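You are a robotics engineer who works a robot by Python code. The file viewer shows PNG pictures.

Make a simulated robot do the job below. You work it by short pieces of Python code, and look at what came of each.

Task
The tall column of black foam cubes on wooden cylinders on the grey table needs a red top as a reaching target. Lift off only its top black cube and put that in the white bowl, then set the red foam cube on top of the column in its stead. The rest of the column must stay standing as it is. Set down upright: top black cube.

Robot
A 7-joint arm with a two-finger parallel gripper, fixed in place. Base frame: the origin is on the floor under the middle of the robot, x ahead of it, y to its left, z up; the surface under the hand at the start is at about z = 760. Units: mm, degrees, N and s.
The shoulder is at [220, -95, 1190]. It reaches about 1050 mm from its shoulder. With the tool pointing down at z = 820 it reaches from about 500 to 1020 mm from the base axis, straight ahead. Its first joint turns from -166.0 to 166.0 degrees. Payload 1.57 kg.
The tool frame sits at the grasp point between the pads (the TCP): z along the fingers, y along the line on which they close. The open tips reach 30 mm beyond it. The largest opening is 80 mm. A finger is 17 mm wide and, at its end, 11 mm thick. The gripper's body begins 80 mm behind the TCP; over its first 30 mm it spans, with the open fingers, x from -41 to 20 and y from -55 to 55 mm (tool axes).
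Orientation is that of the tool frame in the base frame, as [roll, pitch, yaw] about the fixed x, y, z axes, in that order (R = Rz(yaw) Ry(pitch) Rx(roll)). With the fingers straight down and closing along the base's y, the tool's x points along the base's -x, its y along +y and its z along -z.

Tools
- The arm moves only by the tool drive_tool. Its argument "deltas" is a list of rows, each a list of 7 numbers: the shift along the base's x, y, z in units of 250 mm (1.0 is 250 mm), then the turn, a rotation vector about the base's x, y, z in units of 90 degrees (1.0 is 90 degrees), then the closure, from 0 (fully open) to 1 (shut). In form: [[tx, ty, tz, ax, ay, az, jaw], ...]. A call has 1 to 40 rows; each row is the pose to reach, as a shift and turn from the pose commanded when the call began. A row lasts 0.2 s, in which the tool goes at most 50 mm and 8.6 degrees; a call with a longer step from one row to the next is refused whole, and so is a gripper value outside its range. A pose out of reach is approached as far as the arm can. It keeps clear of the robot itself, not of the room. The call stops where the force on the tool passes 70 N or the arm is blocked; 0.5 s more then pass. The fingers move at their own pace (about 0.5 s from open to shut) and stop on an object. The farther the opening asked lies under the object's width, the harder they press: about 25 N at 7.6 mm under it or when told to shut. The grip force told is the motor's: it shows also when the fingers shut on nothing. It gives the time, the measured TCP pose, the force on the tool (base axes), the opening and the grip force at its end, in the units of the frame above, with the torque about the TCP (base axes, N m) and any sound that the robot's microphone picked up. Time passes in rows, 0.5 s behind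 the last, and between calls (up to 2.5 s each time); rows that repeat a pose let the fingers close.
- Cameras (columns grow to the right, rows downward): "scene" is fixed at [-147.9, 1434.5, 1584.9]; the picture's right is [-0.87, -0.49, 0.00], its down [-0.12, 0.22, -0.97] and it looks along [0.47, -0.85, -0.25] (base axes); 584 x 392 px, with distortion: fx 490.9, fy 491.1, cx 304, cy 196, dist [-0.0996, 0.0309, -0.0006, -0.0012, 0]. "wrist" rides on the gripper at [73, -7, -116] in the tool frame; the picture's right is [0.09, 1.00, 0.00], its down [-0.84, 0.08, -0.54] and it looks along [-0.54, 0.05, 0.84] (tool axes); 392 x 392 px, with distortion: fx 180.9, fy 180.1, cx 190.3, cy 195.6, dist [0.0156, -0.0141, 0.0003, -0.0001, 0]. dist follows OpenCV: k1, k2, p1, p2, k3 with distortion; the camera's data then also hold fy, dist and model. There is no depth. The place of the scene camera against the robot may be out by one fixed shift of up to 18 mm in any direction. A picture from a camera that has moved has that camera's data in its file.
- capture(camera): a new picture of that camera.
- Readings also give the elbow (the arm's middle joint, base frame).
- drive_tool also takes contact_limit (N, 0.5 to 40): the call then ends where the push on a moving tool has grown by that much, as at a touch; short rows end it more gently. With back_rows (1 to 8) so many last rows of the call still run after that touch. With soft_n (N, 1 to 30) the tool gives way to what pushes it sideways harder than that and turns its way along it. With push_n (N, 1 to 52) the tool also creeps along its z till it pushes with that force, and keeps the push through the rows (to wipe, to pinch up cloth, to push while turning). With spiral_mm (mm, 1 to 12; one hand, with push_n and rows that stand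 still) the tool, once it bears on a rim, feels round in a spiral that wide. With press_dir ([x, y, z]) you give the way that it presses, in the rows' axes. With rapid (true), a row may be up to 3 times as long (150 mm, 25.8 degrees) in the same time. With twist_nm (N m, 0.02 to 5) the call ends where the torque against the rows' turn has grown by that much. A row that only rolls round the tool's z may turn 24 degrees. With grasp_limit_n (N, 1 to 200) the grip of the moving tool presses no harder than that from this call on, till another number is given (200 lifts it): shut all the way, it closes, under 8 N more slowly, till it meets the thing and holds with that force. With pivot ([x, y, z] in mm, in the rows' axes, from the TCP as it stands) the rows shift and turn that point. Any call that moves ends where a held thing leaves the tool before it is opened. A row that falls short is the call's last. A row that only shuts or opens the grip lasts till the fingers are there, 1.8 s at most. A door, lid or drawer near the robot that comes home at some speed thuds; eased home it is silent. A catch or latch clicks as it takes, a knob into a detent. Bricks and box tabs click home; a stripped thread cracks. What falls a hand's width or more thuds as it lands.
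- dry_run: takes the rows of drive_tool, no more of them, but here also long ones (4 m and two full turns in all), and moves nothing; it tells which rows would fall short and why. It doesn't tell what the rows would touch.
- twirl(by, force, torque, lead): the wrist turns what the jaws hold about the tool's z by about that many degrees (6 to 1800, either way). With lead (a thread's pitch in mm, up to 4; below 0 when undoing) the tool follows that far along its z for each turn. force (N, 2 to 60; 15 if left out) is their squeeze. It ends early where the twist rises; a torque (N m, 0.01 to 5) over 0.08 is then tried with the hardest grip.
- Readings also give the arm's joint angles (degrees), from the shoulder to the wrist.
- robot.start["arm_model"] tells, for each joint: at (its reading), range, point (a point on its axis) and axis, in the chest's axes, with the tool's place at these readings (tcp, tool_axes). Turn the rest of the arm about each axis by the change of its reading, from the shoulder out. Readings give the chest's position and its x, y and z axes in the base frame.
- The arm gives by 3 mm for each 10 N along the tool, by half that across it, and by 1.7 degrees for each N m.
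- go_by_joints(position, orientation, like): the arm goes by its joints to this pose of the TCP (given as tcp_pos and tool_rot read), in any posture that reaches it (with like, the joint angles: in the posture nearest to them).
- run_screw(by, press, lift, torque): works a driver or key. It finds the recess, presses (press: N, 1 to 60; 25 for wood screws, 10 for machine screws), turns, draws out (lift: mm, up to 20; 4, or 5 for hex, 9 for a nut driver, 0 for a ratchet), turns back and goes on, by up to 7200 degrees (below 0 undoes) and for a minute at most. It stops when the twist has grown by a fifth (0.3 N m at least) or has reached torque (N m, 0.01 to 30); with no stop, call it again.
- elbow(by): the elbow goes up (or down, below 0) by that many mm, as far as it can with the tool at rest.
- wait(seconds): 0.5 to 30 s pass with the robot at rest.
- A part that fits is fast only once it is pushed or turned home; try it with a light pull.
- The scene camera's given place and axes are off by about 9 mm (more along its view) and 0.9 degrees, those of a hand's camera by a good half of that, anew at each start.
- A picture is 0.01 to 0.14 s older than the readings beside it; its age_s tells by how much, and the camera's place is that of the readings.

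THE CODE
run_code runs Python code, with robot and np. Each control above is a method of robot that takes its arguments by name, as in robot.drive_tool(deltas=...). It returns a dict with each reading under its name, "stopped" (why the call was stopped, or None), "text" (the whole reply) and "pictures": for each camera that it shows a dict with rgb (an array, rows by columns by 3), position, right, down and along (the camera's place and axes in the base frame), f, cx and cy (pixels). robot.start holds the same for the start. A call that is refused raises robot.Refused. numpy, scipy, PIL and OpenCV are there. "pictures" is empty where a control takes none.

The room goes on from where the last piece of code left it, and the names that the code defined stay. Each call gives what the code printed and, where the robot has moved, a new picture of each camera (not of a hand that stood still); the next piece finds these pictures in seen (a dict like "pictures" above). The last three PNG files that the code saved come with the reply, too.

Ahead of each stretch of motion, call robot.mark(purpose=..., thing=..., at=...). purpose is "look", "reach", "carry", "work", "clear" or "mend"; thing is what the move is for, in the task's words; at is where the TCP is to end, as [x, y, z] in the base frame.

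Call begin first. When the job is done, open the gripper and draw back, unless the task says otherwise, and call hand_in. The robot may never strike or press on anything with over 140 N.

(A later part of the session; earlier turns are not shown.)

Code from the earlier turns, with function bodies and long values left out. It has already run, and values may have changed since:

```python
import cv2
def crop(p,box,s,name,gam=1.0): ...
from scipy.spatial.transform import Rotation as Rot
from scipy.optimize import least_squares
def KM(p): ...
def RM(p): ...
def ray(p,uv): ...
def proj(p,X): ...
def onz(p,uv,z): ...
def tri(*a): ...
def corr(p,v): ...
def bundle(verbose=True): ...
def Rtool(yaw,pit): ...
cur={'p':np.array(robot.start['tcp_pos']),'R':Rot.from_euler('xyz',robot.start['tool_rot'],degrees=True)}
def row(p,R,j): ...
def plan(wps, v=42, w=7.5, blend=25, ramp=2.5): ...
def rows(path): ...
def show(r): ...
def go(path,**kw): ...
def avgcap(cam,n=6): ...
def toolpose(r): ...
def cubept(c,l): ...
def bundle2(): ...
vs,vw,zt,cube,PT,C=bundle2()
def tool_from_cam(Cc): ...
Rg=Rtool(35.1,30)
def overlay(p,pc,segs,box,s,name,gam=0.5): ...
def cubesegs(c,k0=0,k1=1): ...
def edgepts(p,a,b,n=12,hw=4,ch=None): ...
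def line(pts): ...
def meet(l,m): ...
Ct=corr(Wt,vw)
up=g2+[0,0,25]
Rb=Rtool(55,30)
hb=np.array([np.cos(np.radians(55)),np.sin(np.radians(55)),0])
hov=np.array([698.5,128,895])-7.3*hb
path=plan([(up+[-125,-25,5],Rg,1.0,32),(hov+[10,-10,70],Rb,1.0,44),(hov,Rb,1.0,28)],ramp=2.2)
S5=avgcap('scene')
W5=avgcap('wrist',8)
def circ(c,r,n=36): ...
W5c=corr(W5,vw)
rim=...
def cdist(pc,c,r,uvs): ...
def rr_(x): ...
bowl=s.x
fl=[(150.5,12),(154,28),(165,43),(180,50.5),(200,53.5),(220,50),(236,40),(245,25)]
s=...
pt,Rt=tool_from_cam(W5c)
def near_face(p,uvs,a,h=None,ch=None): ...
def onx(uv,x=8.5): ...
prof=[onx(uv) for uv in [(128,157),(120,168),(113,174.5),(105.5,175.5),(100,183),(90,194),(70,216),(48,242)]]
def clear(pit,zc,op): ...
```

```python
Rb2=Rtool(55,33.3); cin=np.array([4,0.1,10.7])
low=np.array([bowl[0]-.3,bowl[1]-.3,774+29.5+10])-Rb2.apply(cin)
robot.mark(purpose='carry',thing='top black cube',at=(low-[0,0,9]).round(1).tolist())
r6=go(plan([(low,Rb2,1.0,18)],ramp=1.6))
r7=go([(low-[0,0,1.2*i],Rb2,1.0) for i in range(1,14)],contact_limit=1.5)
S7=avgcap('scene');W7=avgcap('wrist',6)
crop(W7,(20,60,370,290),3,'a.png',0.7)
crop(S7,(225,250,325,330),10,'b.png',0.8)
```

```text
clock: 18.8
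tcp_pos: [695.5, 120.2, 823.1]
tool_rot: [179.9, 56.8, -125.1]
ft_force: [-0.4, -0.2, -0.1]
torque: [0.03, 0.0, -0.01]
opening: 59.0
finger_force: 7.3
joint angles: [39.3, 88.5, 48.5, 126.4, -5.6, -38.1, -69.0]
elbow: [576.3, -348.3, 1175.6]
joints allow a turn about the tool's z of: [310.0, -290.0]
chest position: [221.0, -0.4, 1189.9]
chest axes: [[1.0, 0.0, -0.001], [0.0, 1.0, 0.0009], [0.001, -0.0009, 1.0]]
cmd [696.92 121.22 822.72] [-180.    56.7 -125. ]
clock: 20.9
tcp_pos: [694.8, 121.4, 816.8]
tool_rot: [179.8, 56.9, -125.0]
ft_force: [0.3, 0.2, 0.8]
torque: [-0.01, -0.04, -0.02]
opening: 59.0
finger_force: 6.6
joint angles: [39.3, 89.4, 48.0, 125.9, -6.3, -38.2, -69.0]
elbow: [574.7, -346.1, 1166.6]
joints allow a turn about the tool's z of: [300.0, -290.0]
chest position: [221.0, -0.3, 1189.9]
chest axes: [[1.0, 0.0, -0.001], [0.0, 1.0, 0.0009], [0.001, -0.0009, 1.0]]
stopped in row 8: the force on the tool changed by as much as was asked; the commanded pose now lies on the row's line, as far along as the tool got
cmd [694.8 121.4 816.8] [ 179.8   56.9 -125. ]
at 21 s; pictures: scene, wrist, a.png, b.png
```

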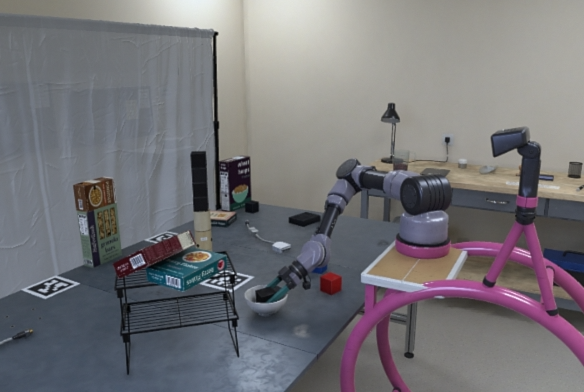

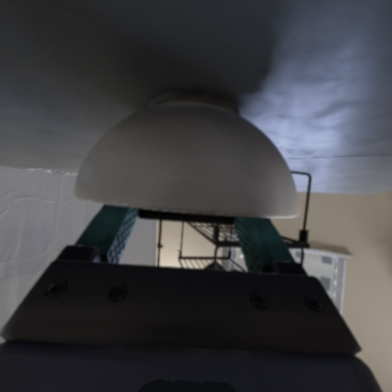

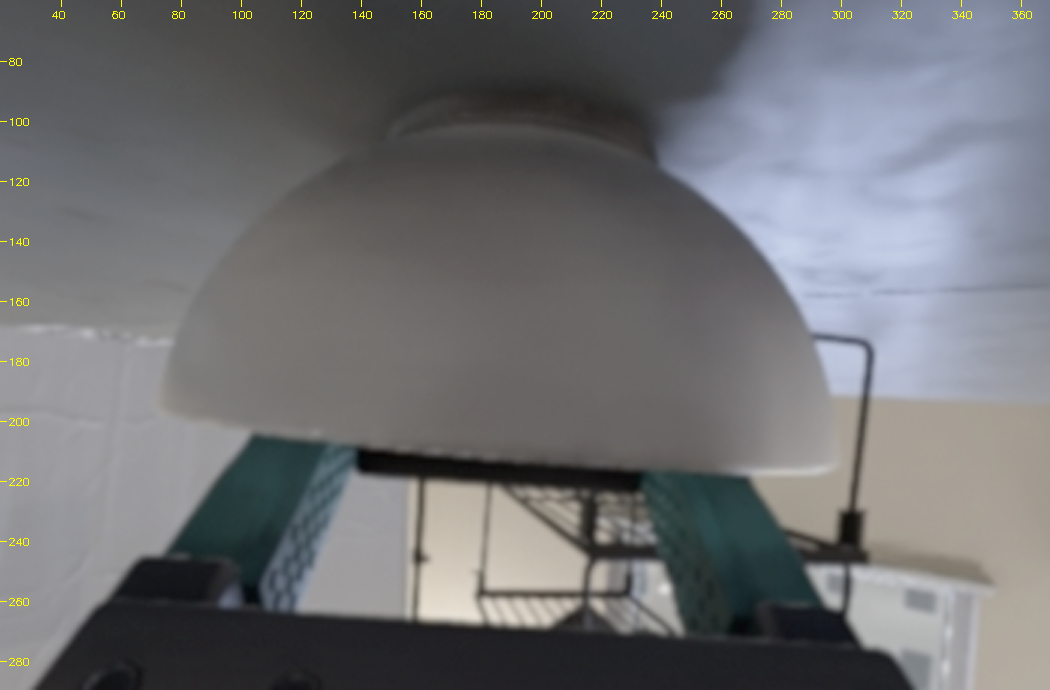

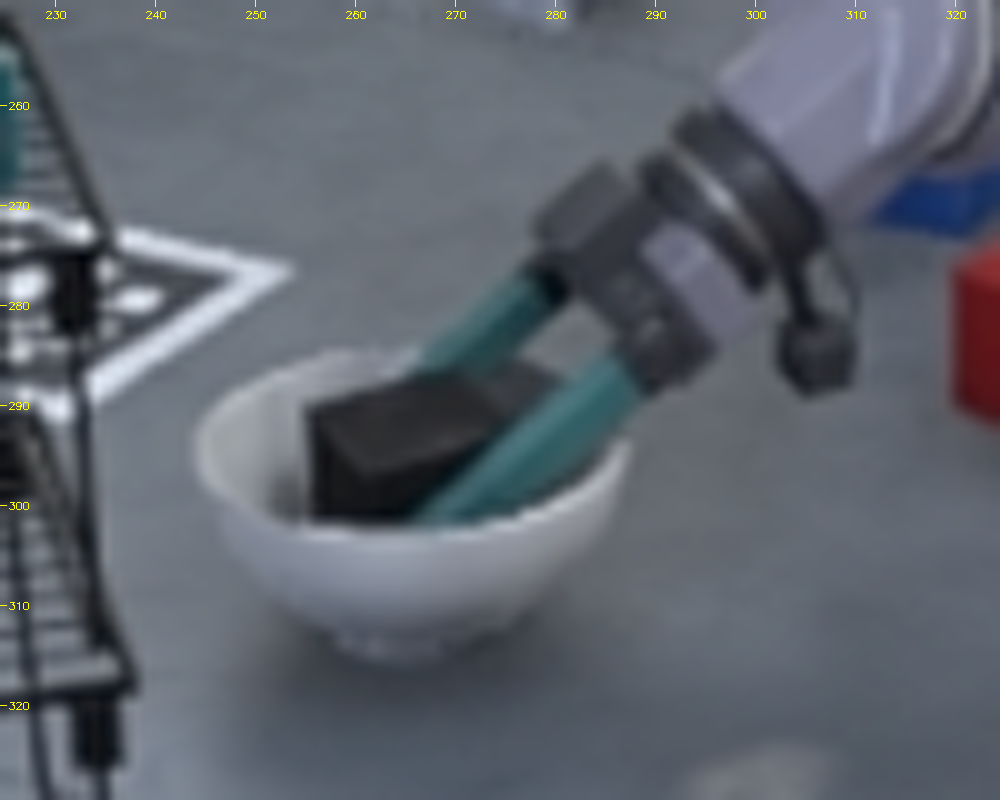

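```python
cur.update(p=np.array([low[0],low[1],816.6]),R=Rb2,j=1.0)
b0=cur['p'].copy()
Rr_=Rtool(74,30); zr=Rr_.as_matrix()[:,2]
prer=np.array([569.5,-124.5,797])-112*zr
robot.mark(purpose='clear',thing='top black cube',at=(b0+[0,0,0]).round(1).tolist())
r8=go([(b0,Rb2,0.15),(b0,Rb2,0.15)])
S8=avgcap('scene');W8=avgcap('wrist',6)
crop(W8,(20,60,370,290),3,'a.png',0.7)
crop(S8,(225,250,325,330),10,'b.png',0.8)
pathA=plan([(b0+[0,0,45]-8*hb,Rb2,0.15,18),(b0+[0,0,85]-45*hb,Rtool(57,32),0.1,30),(prer+[15,45,40],Rr_,0,42),(prer,Rr_,0,30)],ramp=1.6)
print(len(pathA),robot.dry_run(deltas=rows(pathA))['text'])
for a in pathA: print(a[0],round(a[2],2))
```

```text
clock: 21.6
tcp_pos: [695.2, 121.5, 816.7]
tool_rot: [179.8, 56.8, -125.1]
ft_force: [-0.8, 0.8, 0.3]
mean force: [-0.32, 0.6, 0.31]
torque: [0.0, -0.02, -0.01]
opening: 67.9
finger_force: 0.1
joint angles: [39.3, 89.4, 48.0, 125.8, -6.4, -38.1, -68.9]
elbow: [574.7, -346.1, 1166.6]
joints allow a turn about the tool's z of: [300.0, -290.0]
chest position: [221.0, -0.4, 1189.9]
chest axes: [[1.0, 0.0, -0.001], [0.0, 1.0, 0.0009], [0.001, -0.0009, 1.0]]
cmd [696.92 121.22 816.6 ] [-180.    56.7 -125. ]
16 every row is in reach
[696.68 120.88 818.94] 0.15
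[695.52 119.22 830.31] 0.15
[693.69 116.61 846.79] 0.15
[688.81 109.64 865.85] 0.15
[679.17  95.46 885.4 ] 0.12
[666.26  72.05 898.16] 0.1
[650.03  36.53 899.98] 0.08
[633.94   0.06 898.78] 0.07
[617.01 -38.36 897.5 ] 0.05
[600.92 -74.85 896.27] 0.04
[ 584.83 -111.34  895.05] 0.02
[ 568.33 -149.02  892.97] 0.01
[ 556.18 -178.73  884.4 ] 0.0
[ 548.16 -201.54  867.39] 0.0
[ 543.77 -214.73  855.67] 0.0
[ 542.76 -217.74  853.  ] 0
at 22 s; pictures: scene, wrist, a.png, b.png
```

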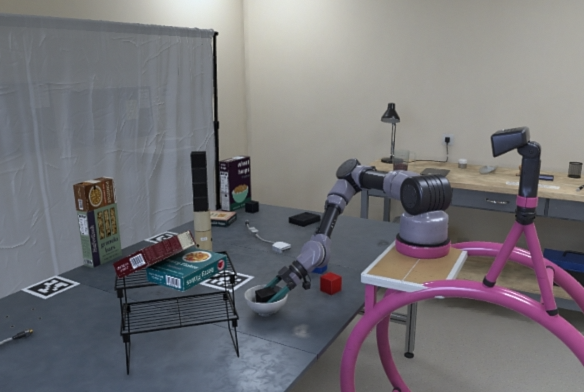

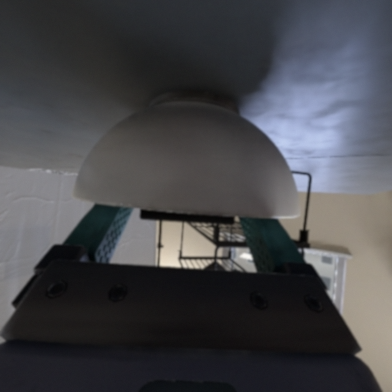

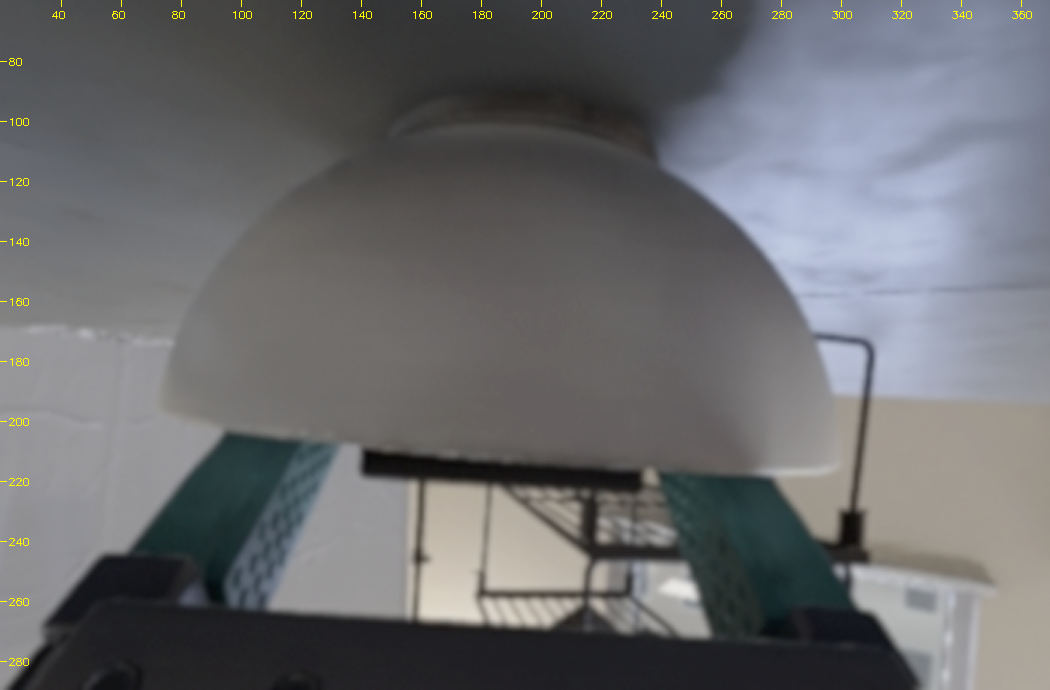

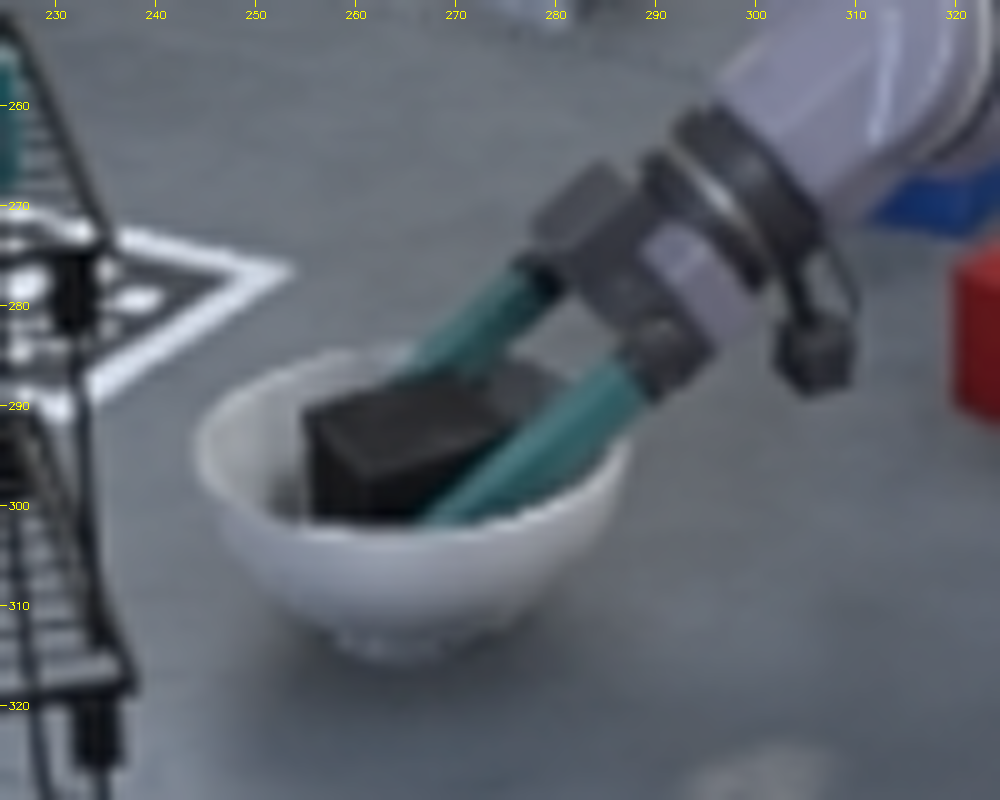

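```python
cl=b0+[0,0,72]-25*hb
robot.mark(purpose='clear',thing='top black cube',at=cl.round(1).tolist())
r9=go(plan([(cl,Rb2,0.15,24)],ramp=1.2))
S9=avgcap('scene');W9=avgcap('wrist',4)
robot.mark(purpose='reach',thing='red foam cube',at=prer.round(1).tolist())
pathA=plan([(cl-55*hb+[0,0,10],Rtool(58,32),0.0,40),(prer+[15,45,38],Rr_,0,42),(prer,Rr_,0,30)],ramp=1.8)
r10=go(pathA)
S10=avgcap('scene');W10=avgcap('wrist',8)
red=np.array([569.5,-124.5,818,74,59,59])
overlay(W10,corr(W10,vw),cubesegs(red),(120,50,270,200),7,'a.png',0.8)
crop(S10,(225,230,425,340),5,'b.png',0.8)
crop(W9,(40,0,360,240),3,'c.png',0.7)
```

```text
clock: 22.9
tcp_pos: [680.4, 100.5, 891.1]
tool_rot: [179.9, 56.9, -125.1]
ft_force: [0.8, 0.3, 0.0]
torque: [0.0, -0.03, -0.03]
opening: 67.9
finger_force: 0.0
joint angles: [42.7, 79.5, 51.5, 134.3, -2.0, -37.8, -67.0]
elbow: [559.2, -366.1, 1246.4]
joints allow a turn about the tool's z of: [310.0, -310.0]
chest position: [221.0, -0.4, 1189.9]
chest axes: [[1.0, 0.0001, -0.001], [-0.0001, 1.0, 0.001], [0.001, -0.001, 1.0]]
cmd [682.58 100.74 888.6 ] [-180.    56.7 -125. ]
clock: 25.9
tcp_pos: [540.7, -218.8, 854.4]
tool_rot: [179.6, 59.9, -106.4]
ft_force: [0.2, -0.2, 0.0]
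torque: [0.0, 0.02, 0.03]
opening: 80.2
finger_force: 0.0
joint angles: [99.5, 89.4, 54.5, 122.9, -45.0, 45.3, -112.6]
elbow: [181.6, -529.7, 1171.0]
joints allow a turn about the tool's z of: [360.0, -70.0]
chest position: [220.0, -2.1, 1190.1]
chest axes: [[1.0, -0.0001, -0.0007], [0.0001, 1.0, 0.0017], [0.0007, -0.0017, 1.0]]
cmd [ 542.76 -217.74  853.  ] [-180.   60. -106.]
at 26 s; pictures: scene, wrist, a.png, b.png, c.png
```

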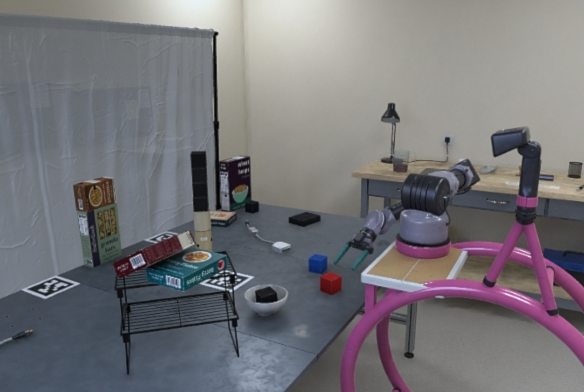

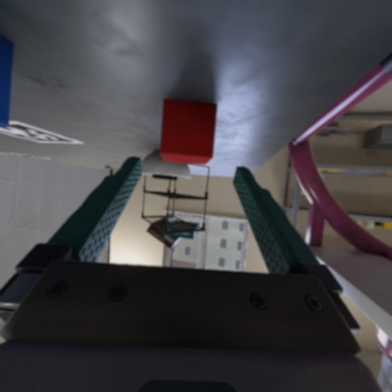

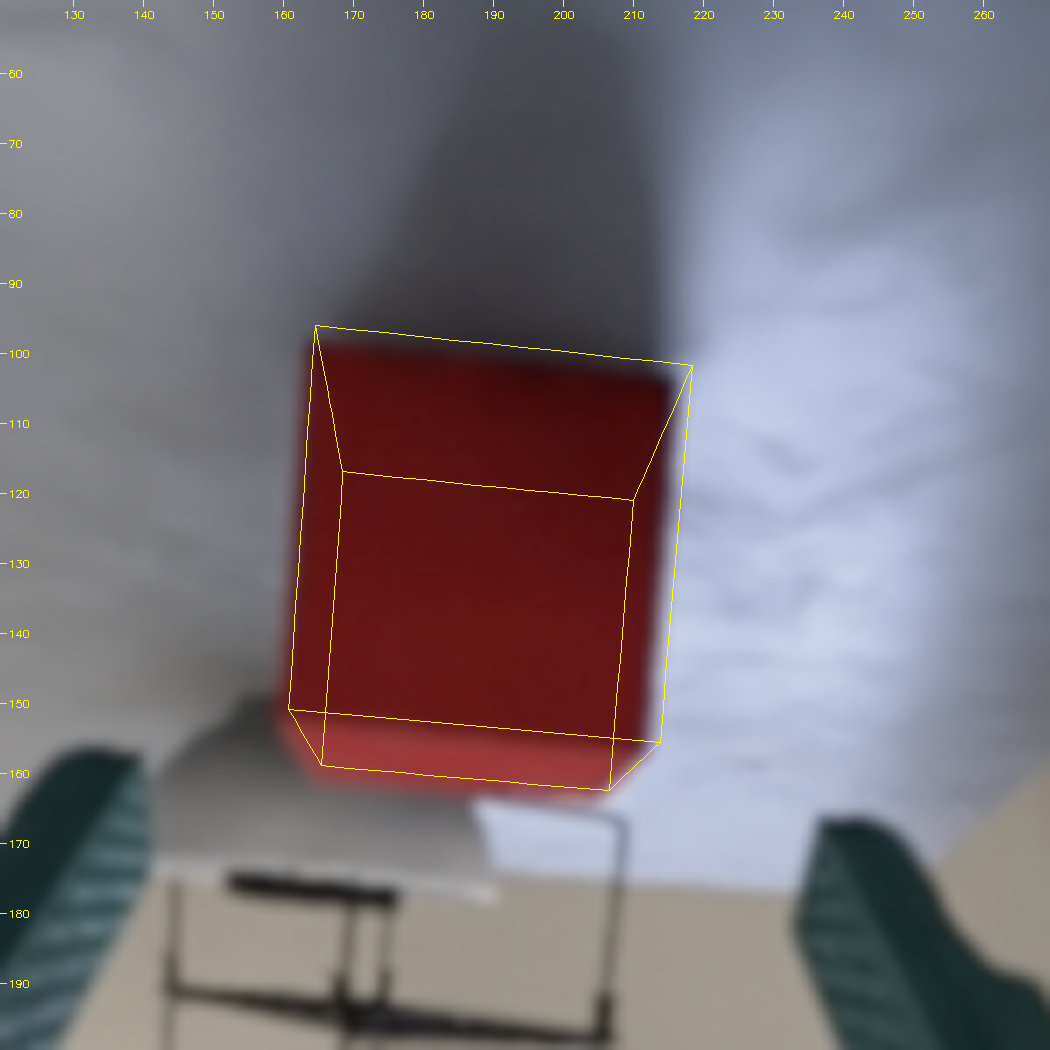

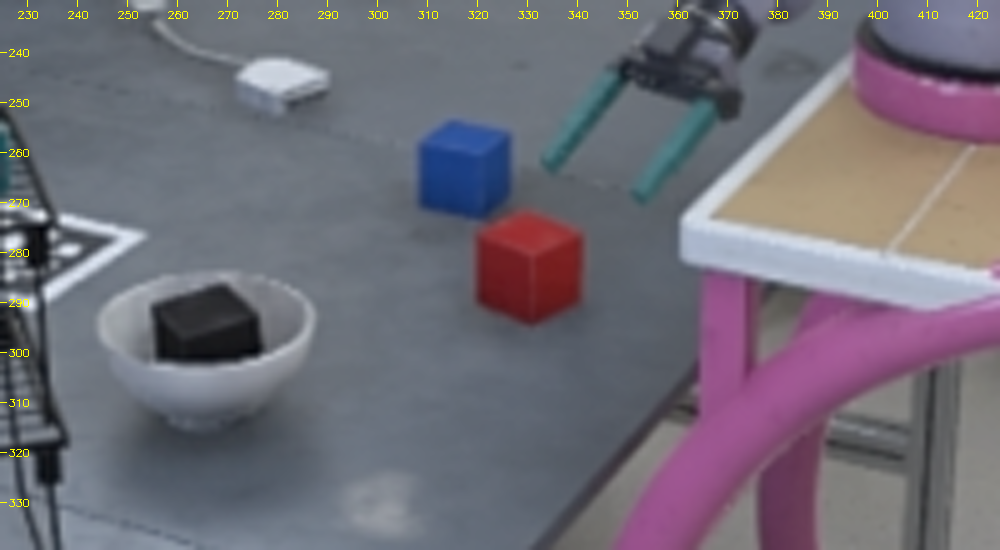

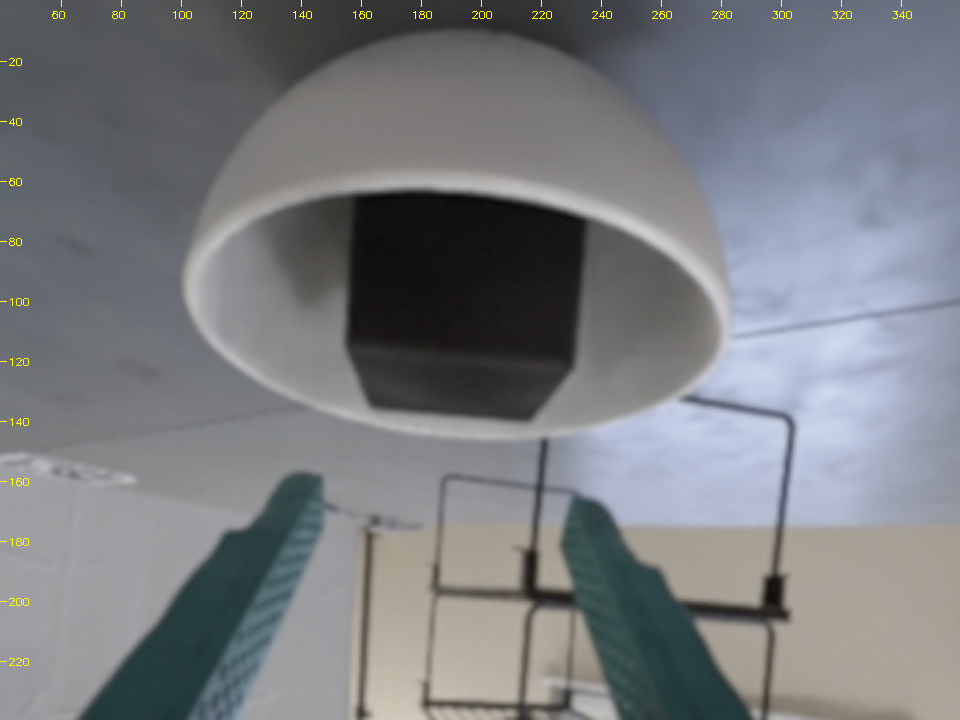

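```python
W10c=corr(W10,vw);W9c=corr(W9,vw)
ro=[((-1,-1,1),W10c,(162.6,98.2)),((-1,1,1),W10c,(216.3,103.3)),((-1,-1,0),W10c,(158.8,152.2)),((-1,1,0),W10c,(212,156.6)),((1,-1,0),W10c,(164.3,161)),((1,1,0),W10c,(205.3,164.2)),
((1,-1,0),C['S0'],(319.7,276)),((-1,-1,0),C['S0'],(330,271.6)),((-1,1,0),C['S0'],(341.3,276)),((1,1,0),C['S0'],(331,280.5)),((1,1,1),C['S0'],(331,294.5))]
s=least_squares(lambda c:np.r_[np.ravel([(proj(pc,cubept(c,l))[0]-uv) for l,pc,uv in ro]),(c[4]-59)/2,(c[5]-59.5)/2],red);print(s.x,s.cost);red=s.x
pt10,Rt10=tool_from_cam(W10c);print(pt10,Rt10.as_euler('xyz',degrees=True),cur['p']-pt10)
bo=[((-1,-1,1),W9c,(154.3,114.8)),((-1,1,1),W9c,(230.8,121.5)),((1,-1,1),W9c,(162.5,135.3)),((1,1,1),W9c,(216.8,139.8)),
((1,-1,1),C['S0'],(254.8,290.3)),((-1,-1,1),C['S0'],(269,286.3)),((1,1,1),C['S0'],(261.3,296.8)),((-1,1,1),C['S0'],(276,292.5))]
def fb(x):
    R=Rot.from_euler('xyz',x[3:6],degrees=True)
    return np.ravel([proj(pc,x[:3]+R.apply(np.array(l)*29.3))[0]-uv for l,pc,uv in bo])
s=least_squares(fb,[701,127,805,0,0,55]);print('black in bowl',s.x,s.fun)
crop(S10,(238,272,295,320),16,'a.png',0.55)
crop(W9,(140,50,250,150),9,'b.png',0.5)
```

```text
[ 570.59 -126.56  820.32   74.57   58.59   58.46] 1.3761823516247333
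[ 541.24 -219.72  855.43] [ 179.8   60.1 -106.2] [ 1.52  1.98 -2.43]
black in bowl [699.1  127.43 807.9   -0.37   4.22  55.46] [-0.12 -0.19  0.2  -0.08  0.37 -0.12  0.01 -0.1  -0.87 -0.5   0.26 -0.93
 -0.95 -0.2   0.05 -0.56]
at 26 s; pictures: a.png, b.png
```

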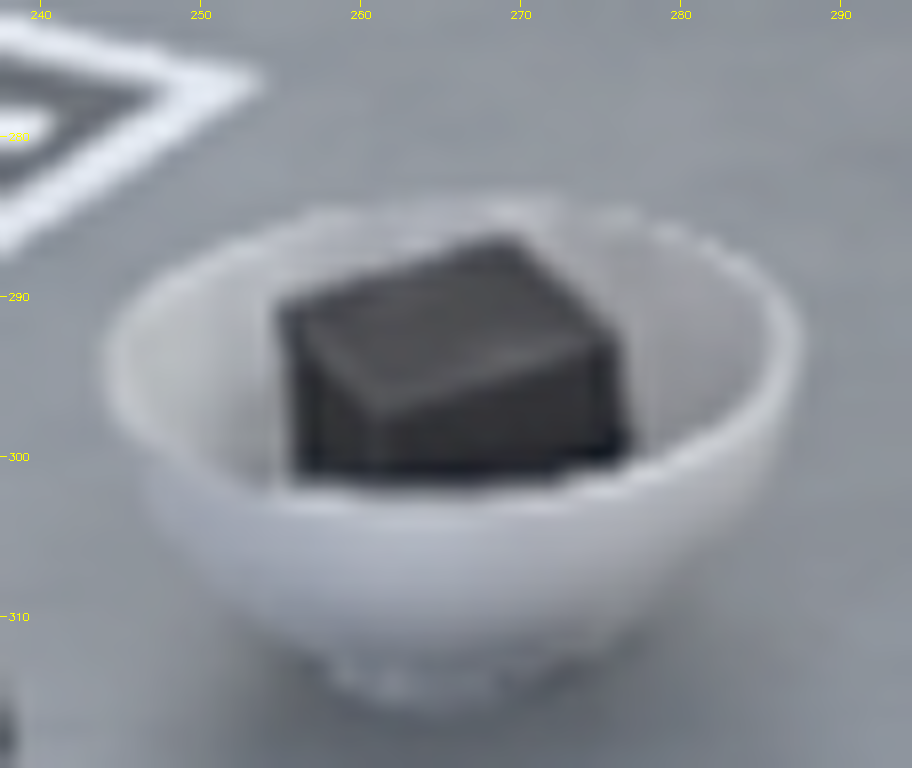

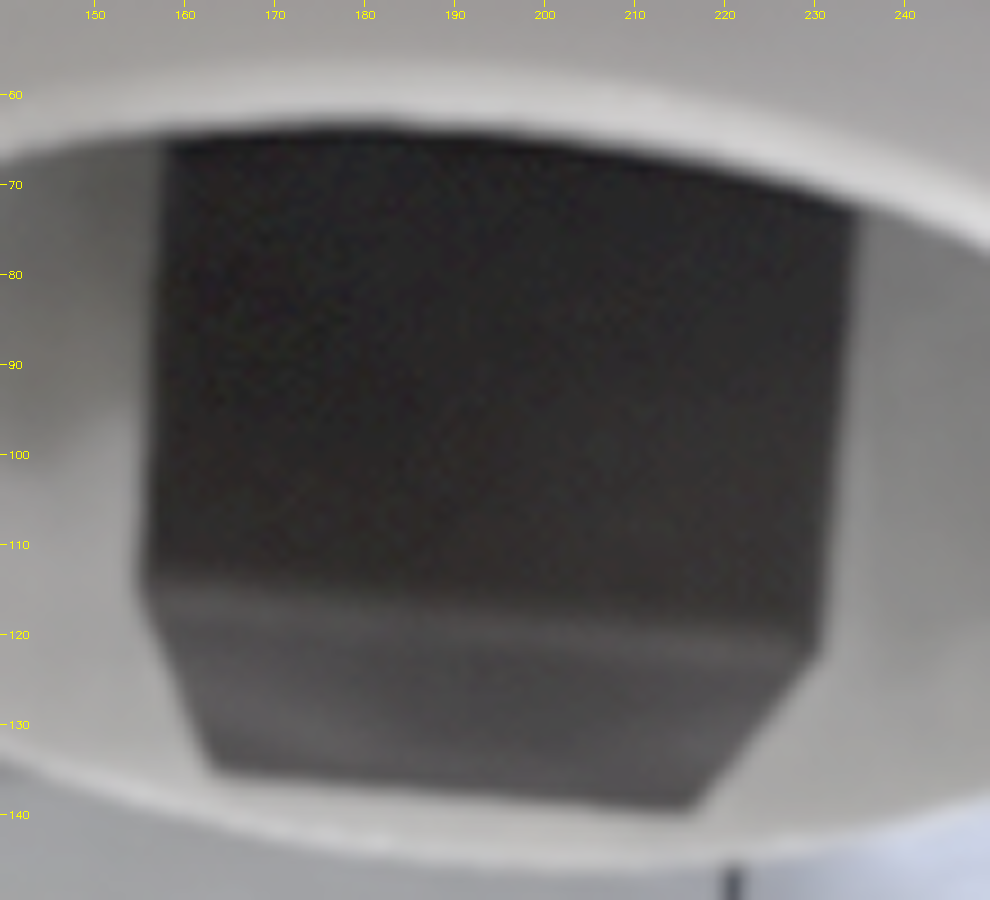

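```python
Rr2=Rtool(74.6,30); zr=Rr2.as_matrix()[:,2]
gr=cubept(red,(0,0,.5))-Rr2.apply([4,0,10.7])+np.array([1.3,1.3,-1.3])
robot.mark(purpose='reach',thing='red foam cube',at=gr.round(1).tolist())
path=plan([(gr,Rr2,0,22)],ramp=1.8)+[(gr,Rr2,0.12),(gr,Rr2,1.0)]
r11=go(path,grasp_limit_n=7)
S11=avgcap('scene');W11=avgcap('wrist',8)
crop(W11,(110,90,270,250),6,'a.png',0.8)
crop(S11,(285,230,405,320),8,'b.png',0.8)
```

```text
clock: 29.9
tcp_pos: [568.0, -132.2, 799.4]
tool_rot: [179.7, 59.7, -105.6]
ft_force: [-0.3, 0.2, -0.1]
mean force: [0.0, 0.14, 0.08]
torque: [-0.02, -0.02, 0.0]
opening: 59.1
finger_force: 7.0
joint angles: [88.4, 95.4, 48.8, 123.4, -46.5, 29.4, -103.7]
elbow: [261.1, -524.7, 1123.1]
joints allow a turn about the tool's z of: [360.0, -80.0]
chest position: [220.1, -2.0, 1190.1]
chest axes: [[1.0, 0.0, -0.0008], [0.0, 1.0, 0.0016], [0.0008, -0.0016, 1.0]]
cmd [ 569.96 -132.26  798.6 ] [-180.    60.  -105.4]
at 30 s; pictures: scene, wrist, a.png, b.png
```

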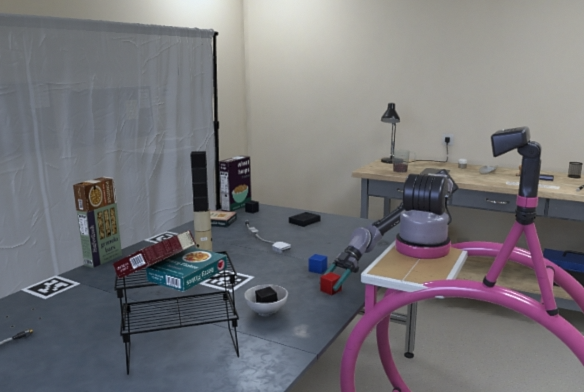

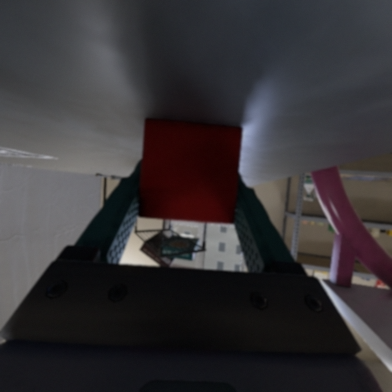

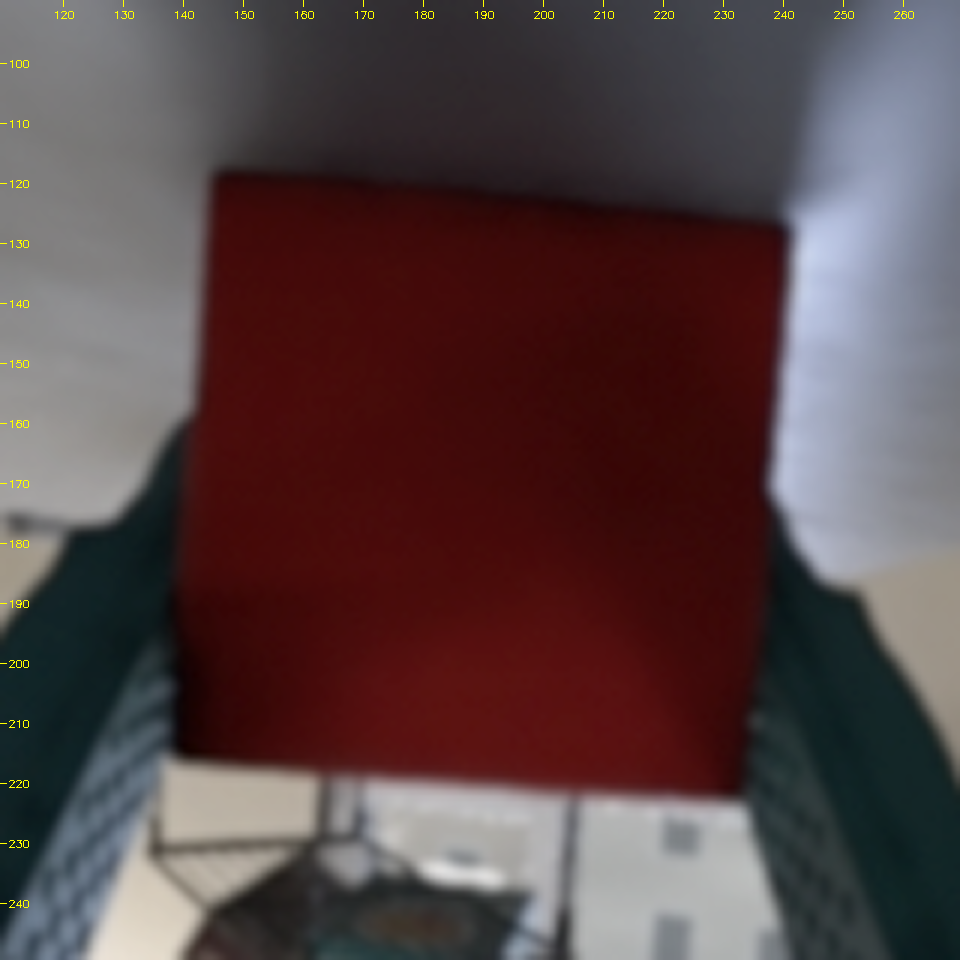

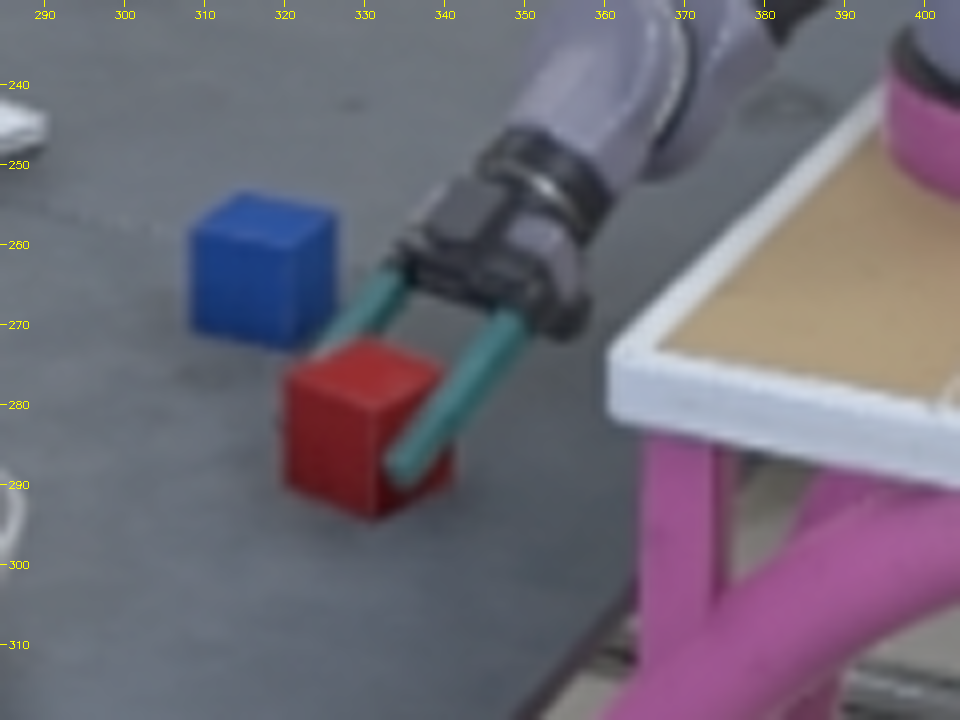

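```python
print(near_face(W11,np.array([(144.5,117.3),(242,126.3),(233.3,222.8),(137.8,215.7)]),59))
up2=up+Rg.apply([0,1.0,0])
path=plan([(gr+[0,0,45],Rr2,1.0,24),(gr+[25,5,130],Rtool(72,30),1.0,40),(up2+[-150,-28,8],Rg,1.0,44),(up2+[-60,-12,10],Rg,1.0,28),(up2,Rg,1.0,18)],ramp=2.0)
print(len(path),robot.dry_run(deltas=rows(path))['text'])
for a in path[-10:]: print(a[0])
robot.mark(purpose='carry',thing='red foam cube',at=up2.round(1).tolist())
r12=go(path)
S12=avgcap('scene');W12=avgcap('wrist',8)
overlay(W12,corr(W12,vw),cubesegs(cube,1,2),(70,0,310,270),4,'a.png')
crop(S12,(170,110,270,260),6,'b.png',0.6)
```

```text
(array([ 4.86,  0.08, 10.95, -0.56, -0.1 , -0.4 ]), np.float64(0.22466606596750158))
27 every row is in reach
[ 974.88 -123.61 1305.89]
[1004.53 -121.4  1324.26]
[1031.26 -117.46 1329.55]
[1058.6  -112.63 1330.28]
[1083.35 -108.12 1329.92]
[1103.5  -104.26 1327.97]
[1120.25 -100.92 1325.3 ]
[1135.75  -97.82 1322.71]
[1144.34  -96.1  1321.28]
[1146.16  -95.74 1320.98]
clock: 31.8
tcp_pos: [612.4, -126.4, 944.6]
tool_rot: [179.6, 59.7, -110.1]
ft_force: [0.3, 0.7, 0.2]
torque: [-0.01, 0.03, -0.04]
opening: 50.5
finger_force: 0.2
joint angles: [87.4, 81.9, 63.0, 131.9, -37.4, 26.2, -90.0]
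elbow: [274.1, -526.4, 1234.5]
joints allow a turn about the tool's z of: [360.0, -100.0]
chest position: [220.1, -1.9, 1190.1]
chest axes: [[1.0, 0.0001, -0.0008], [-0.0001, 1.0, 0.0015], [0.0008, -0.0015, 1.0]]
stopped in row 7: the held thing left the tool; the commanded pose is now the measured one
cmd [ 612.4 -126.4  944.6] [ 179.6   59.7 -110.1]
at 32 s; pictures: scene, wrist, a.png, b.png
```

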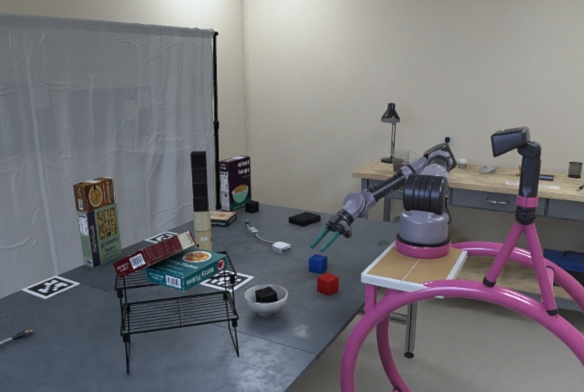

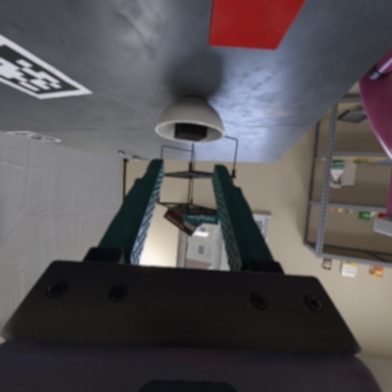

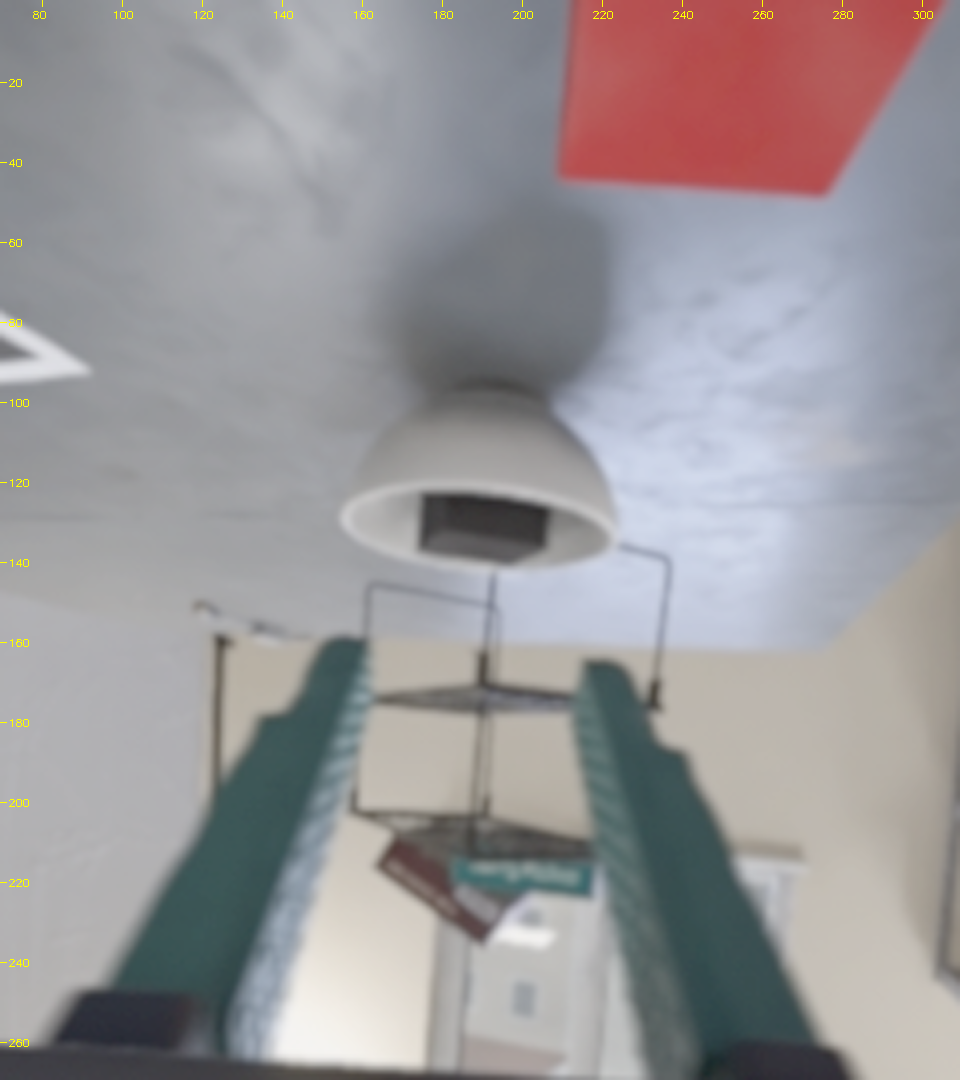

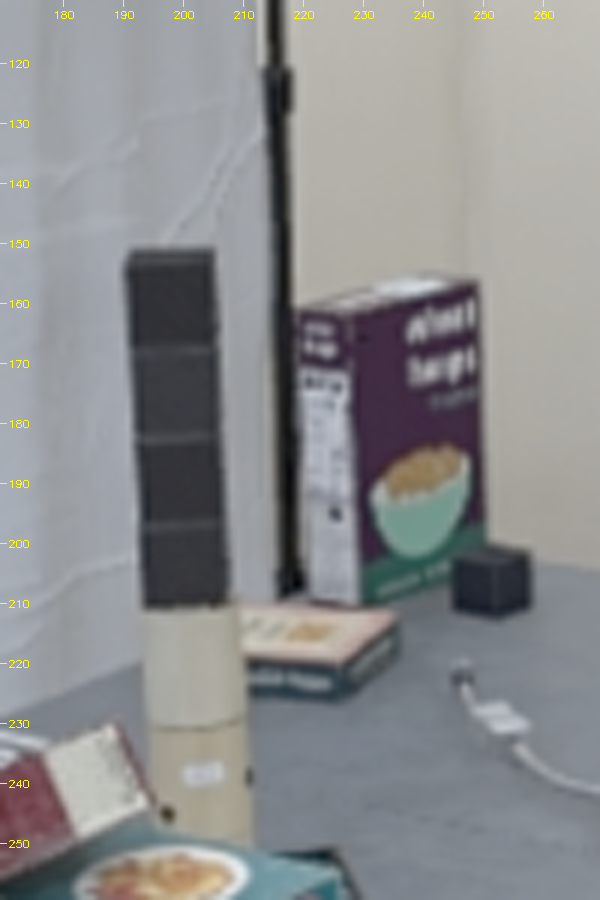

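```python
W12c=corr(W12,vw)
crop(S12,(300,248,355,302),16,'a.png',0.8)
crop(W12,(190,0,320,70),8,'b.png',0.9)
redch=lambda im: im[...,0]-im[...,1]
l1=line(edgepts(W12,(212,4),(209,38),8,4,redch));l2=line(edgepts(W12,(215,44.5),(270,48.5),8,4,redch));l3=line(edgepts(W12,(281,42),(303,4),8,4,redch))
a,b=meet(l1,l2),meet(l2,l3);print(a,b)
for zz in (818,820,822):
    A,B=onz(W12c,a,zz),onz(W12c,b,zz);d=B-A;yaw=np.degrees(np.arctan2(d[1],d[0]))-90
    print(zz,A,B,np.linalg.norm(d),yaw,(A+B)/2-29.5*np.array([np.cos(np.radians(yaw)),np.sin(np.radians(yaw)),0]))
```

```text
[208.68  44.68] [276.31  49.15]
818 [614.17 -93.48 818.  ] [556.34 -77.05 818.  ] 60.11708238002227 74.13835348334842 [ 577.19 -113.64  818.  ]
820 [613.51 -96.01 820.  ] [556.58 -79.84 820.  ] 59.179785706848875 74.13835348334848 [ 576.98 -116.3   820.  ]
822 [612.85 -98.55 822.  ] [556.82 -82.63 822.  ] 58.24248903367527 74.13835348334842 [ 576.77 -118.96  822.  ]
at 32 s; pictures: a.png, b.png
```

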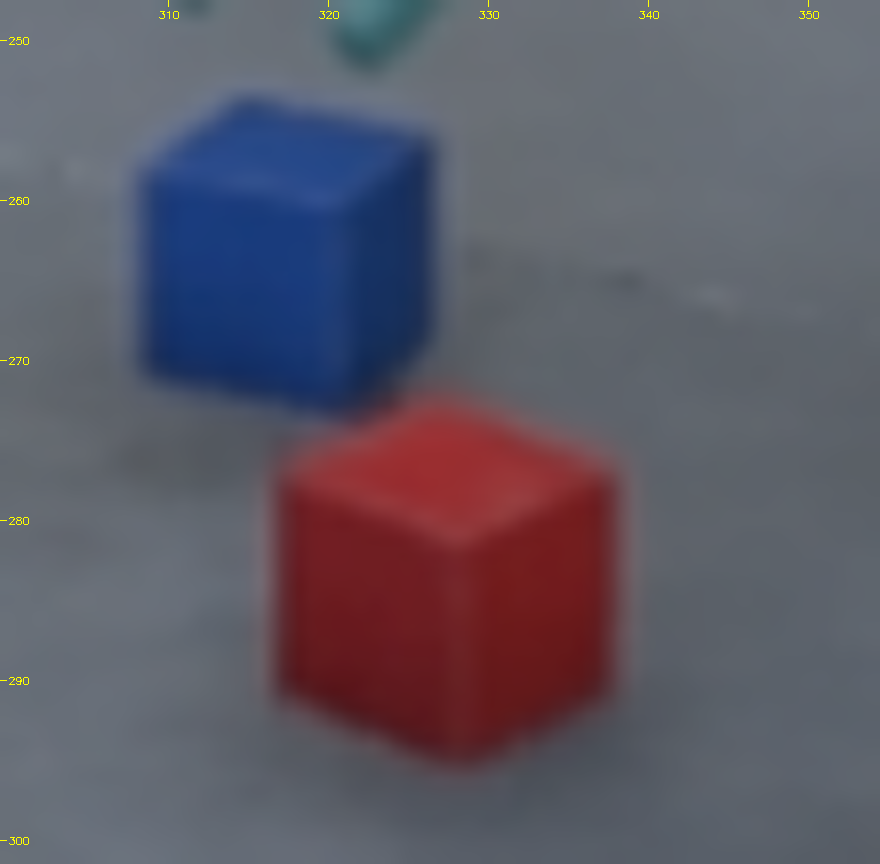

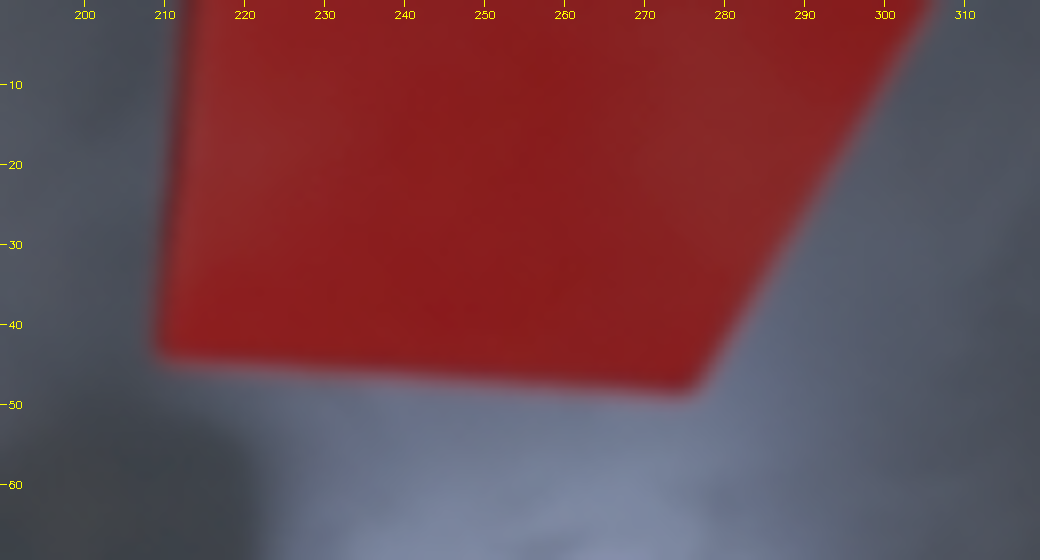

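```python
print(onz(C['S0'],(327.5,276.7),820)-onz(C['S0'],(330.5,276.0),820))
red2=np.array([577,-117.3,820.3,74.2,59,58.5])
Rr3=Rtool(74.3,30); hr=np.array([np.cos(np.radians(74.3)),np.sin(np.radians(74.3)),0])
gr2=cubept(red2,(0,0,.5))-Rr3.apply([2,0,8])+np.array([1.3,1.3,-1.5])
path=plan([(gr2+[0,0,72]-12*hr,Rr3,0,18),(gr2,Rr3,0,18)],ramp=1.6)
path=[(a[0],a[1],0.0) for a in path]
for a in path: print(a[0])
robot.mark(purpose='mend',thing='red foam cube',at=gr2.round(1).tolist())
r13=go(path)
S13=avgcap('scene');W13=avgcap('wrist',8)
overlay(W13,corr(W13,vw),cubesegs(red2),(90,90,290,260),5,'a.png',0.8)
crop(S13,(285,230,405,320),8,'b.png',0.8)
```

```text
[ 7.32 11.05  0.  ]
[ 611.33 -126.59  942.48]
[ 606.51 -127.44  932.91]
[ 599.48 -128.67  918.96]
[ 591.81 -130.03  903.74]
[ 584.15 -131.37  888.51]
[ 577.3  -132.33  873.13]
[ 574.34 -131.41  856.99]
[ 574.63 -129.06  841.09]
[ 575.39 -126.35  824.22]
[ 576.13 -123.74  807.93]
[ 576.6  -122.06  797.51]
[ 576.7  -121.71  795.28]
clock: 35.4
tcp_pos: [576.9, -122.6, 795.2]
tool_rot: [179.8, 60.1, -105.7]
ft_force: [-0.1, -0.2, -0.2]
torque: [-0.03, 0.0, 0.03]
opening: 80.1
finger_force: 0.1
joint angles: [86.6, 96.2, 48.8, 122.7, -45.9, 27.8, -102.9]
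elbow: [271.8, -522.1, 1115.7]
joints allow a turn about the tool's z of: [360.0, -80.0]
chest position: [220.2, -2.0, 1190.0]
chest axes: [[1.0, 0.0, -0.0008], [0.0, 1.0, 0.0016], [0.0008, -0.0016, 1.0]]
cmd [ 576.7  -121.71  795.28] [ 180.    60.  -105.7]
at 35 s; pictures: scene, wrist, a.png, b.png
```

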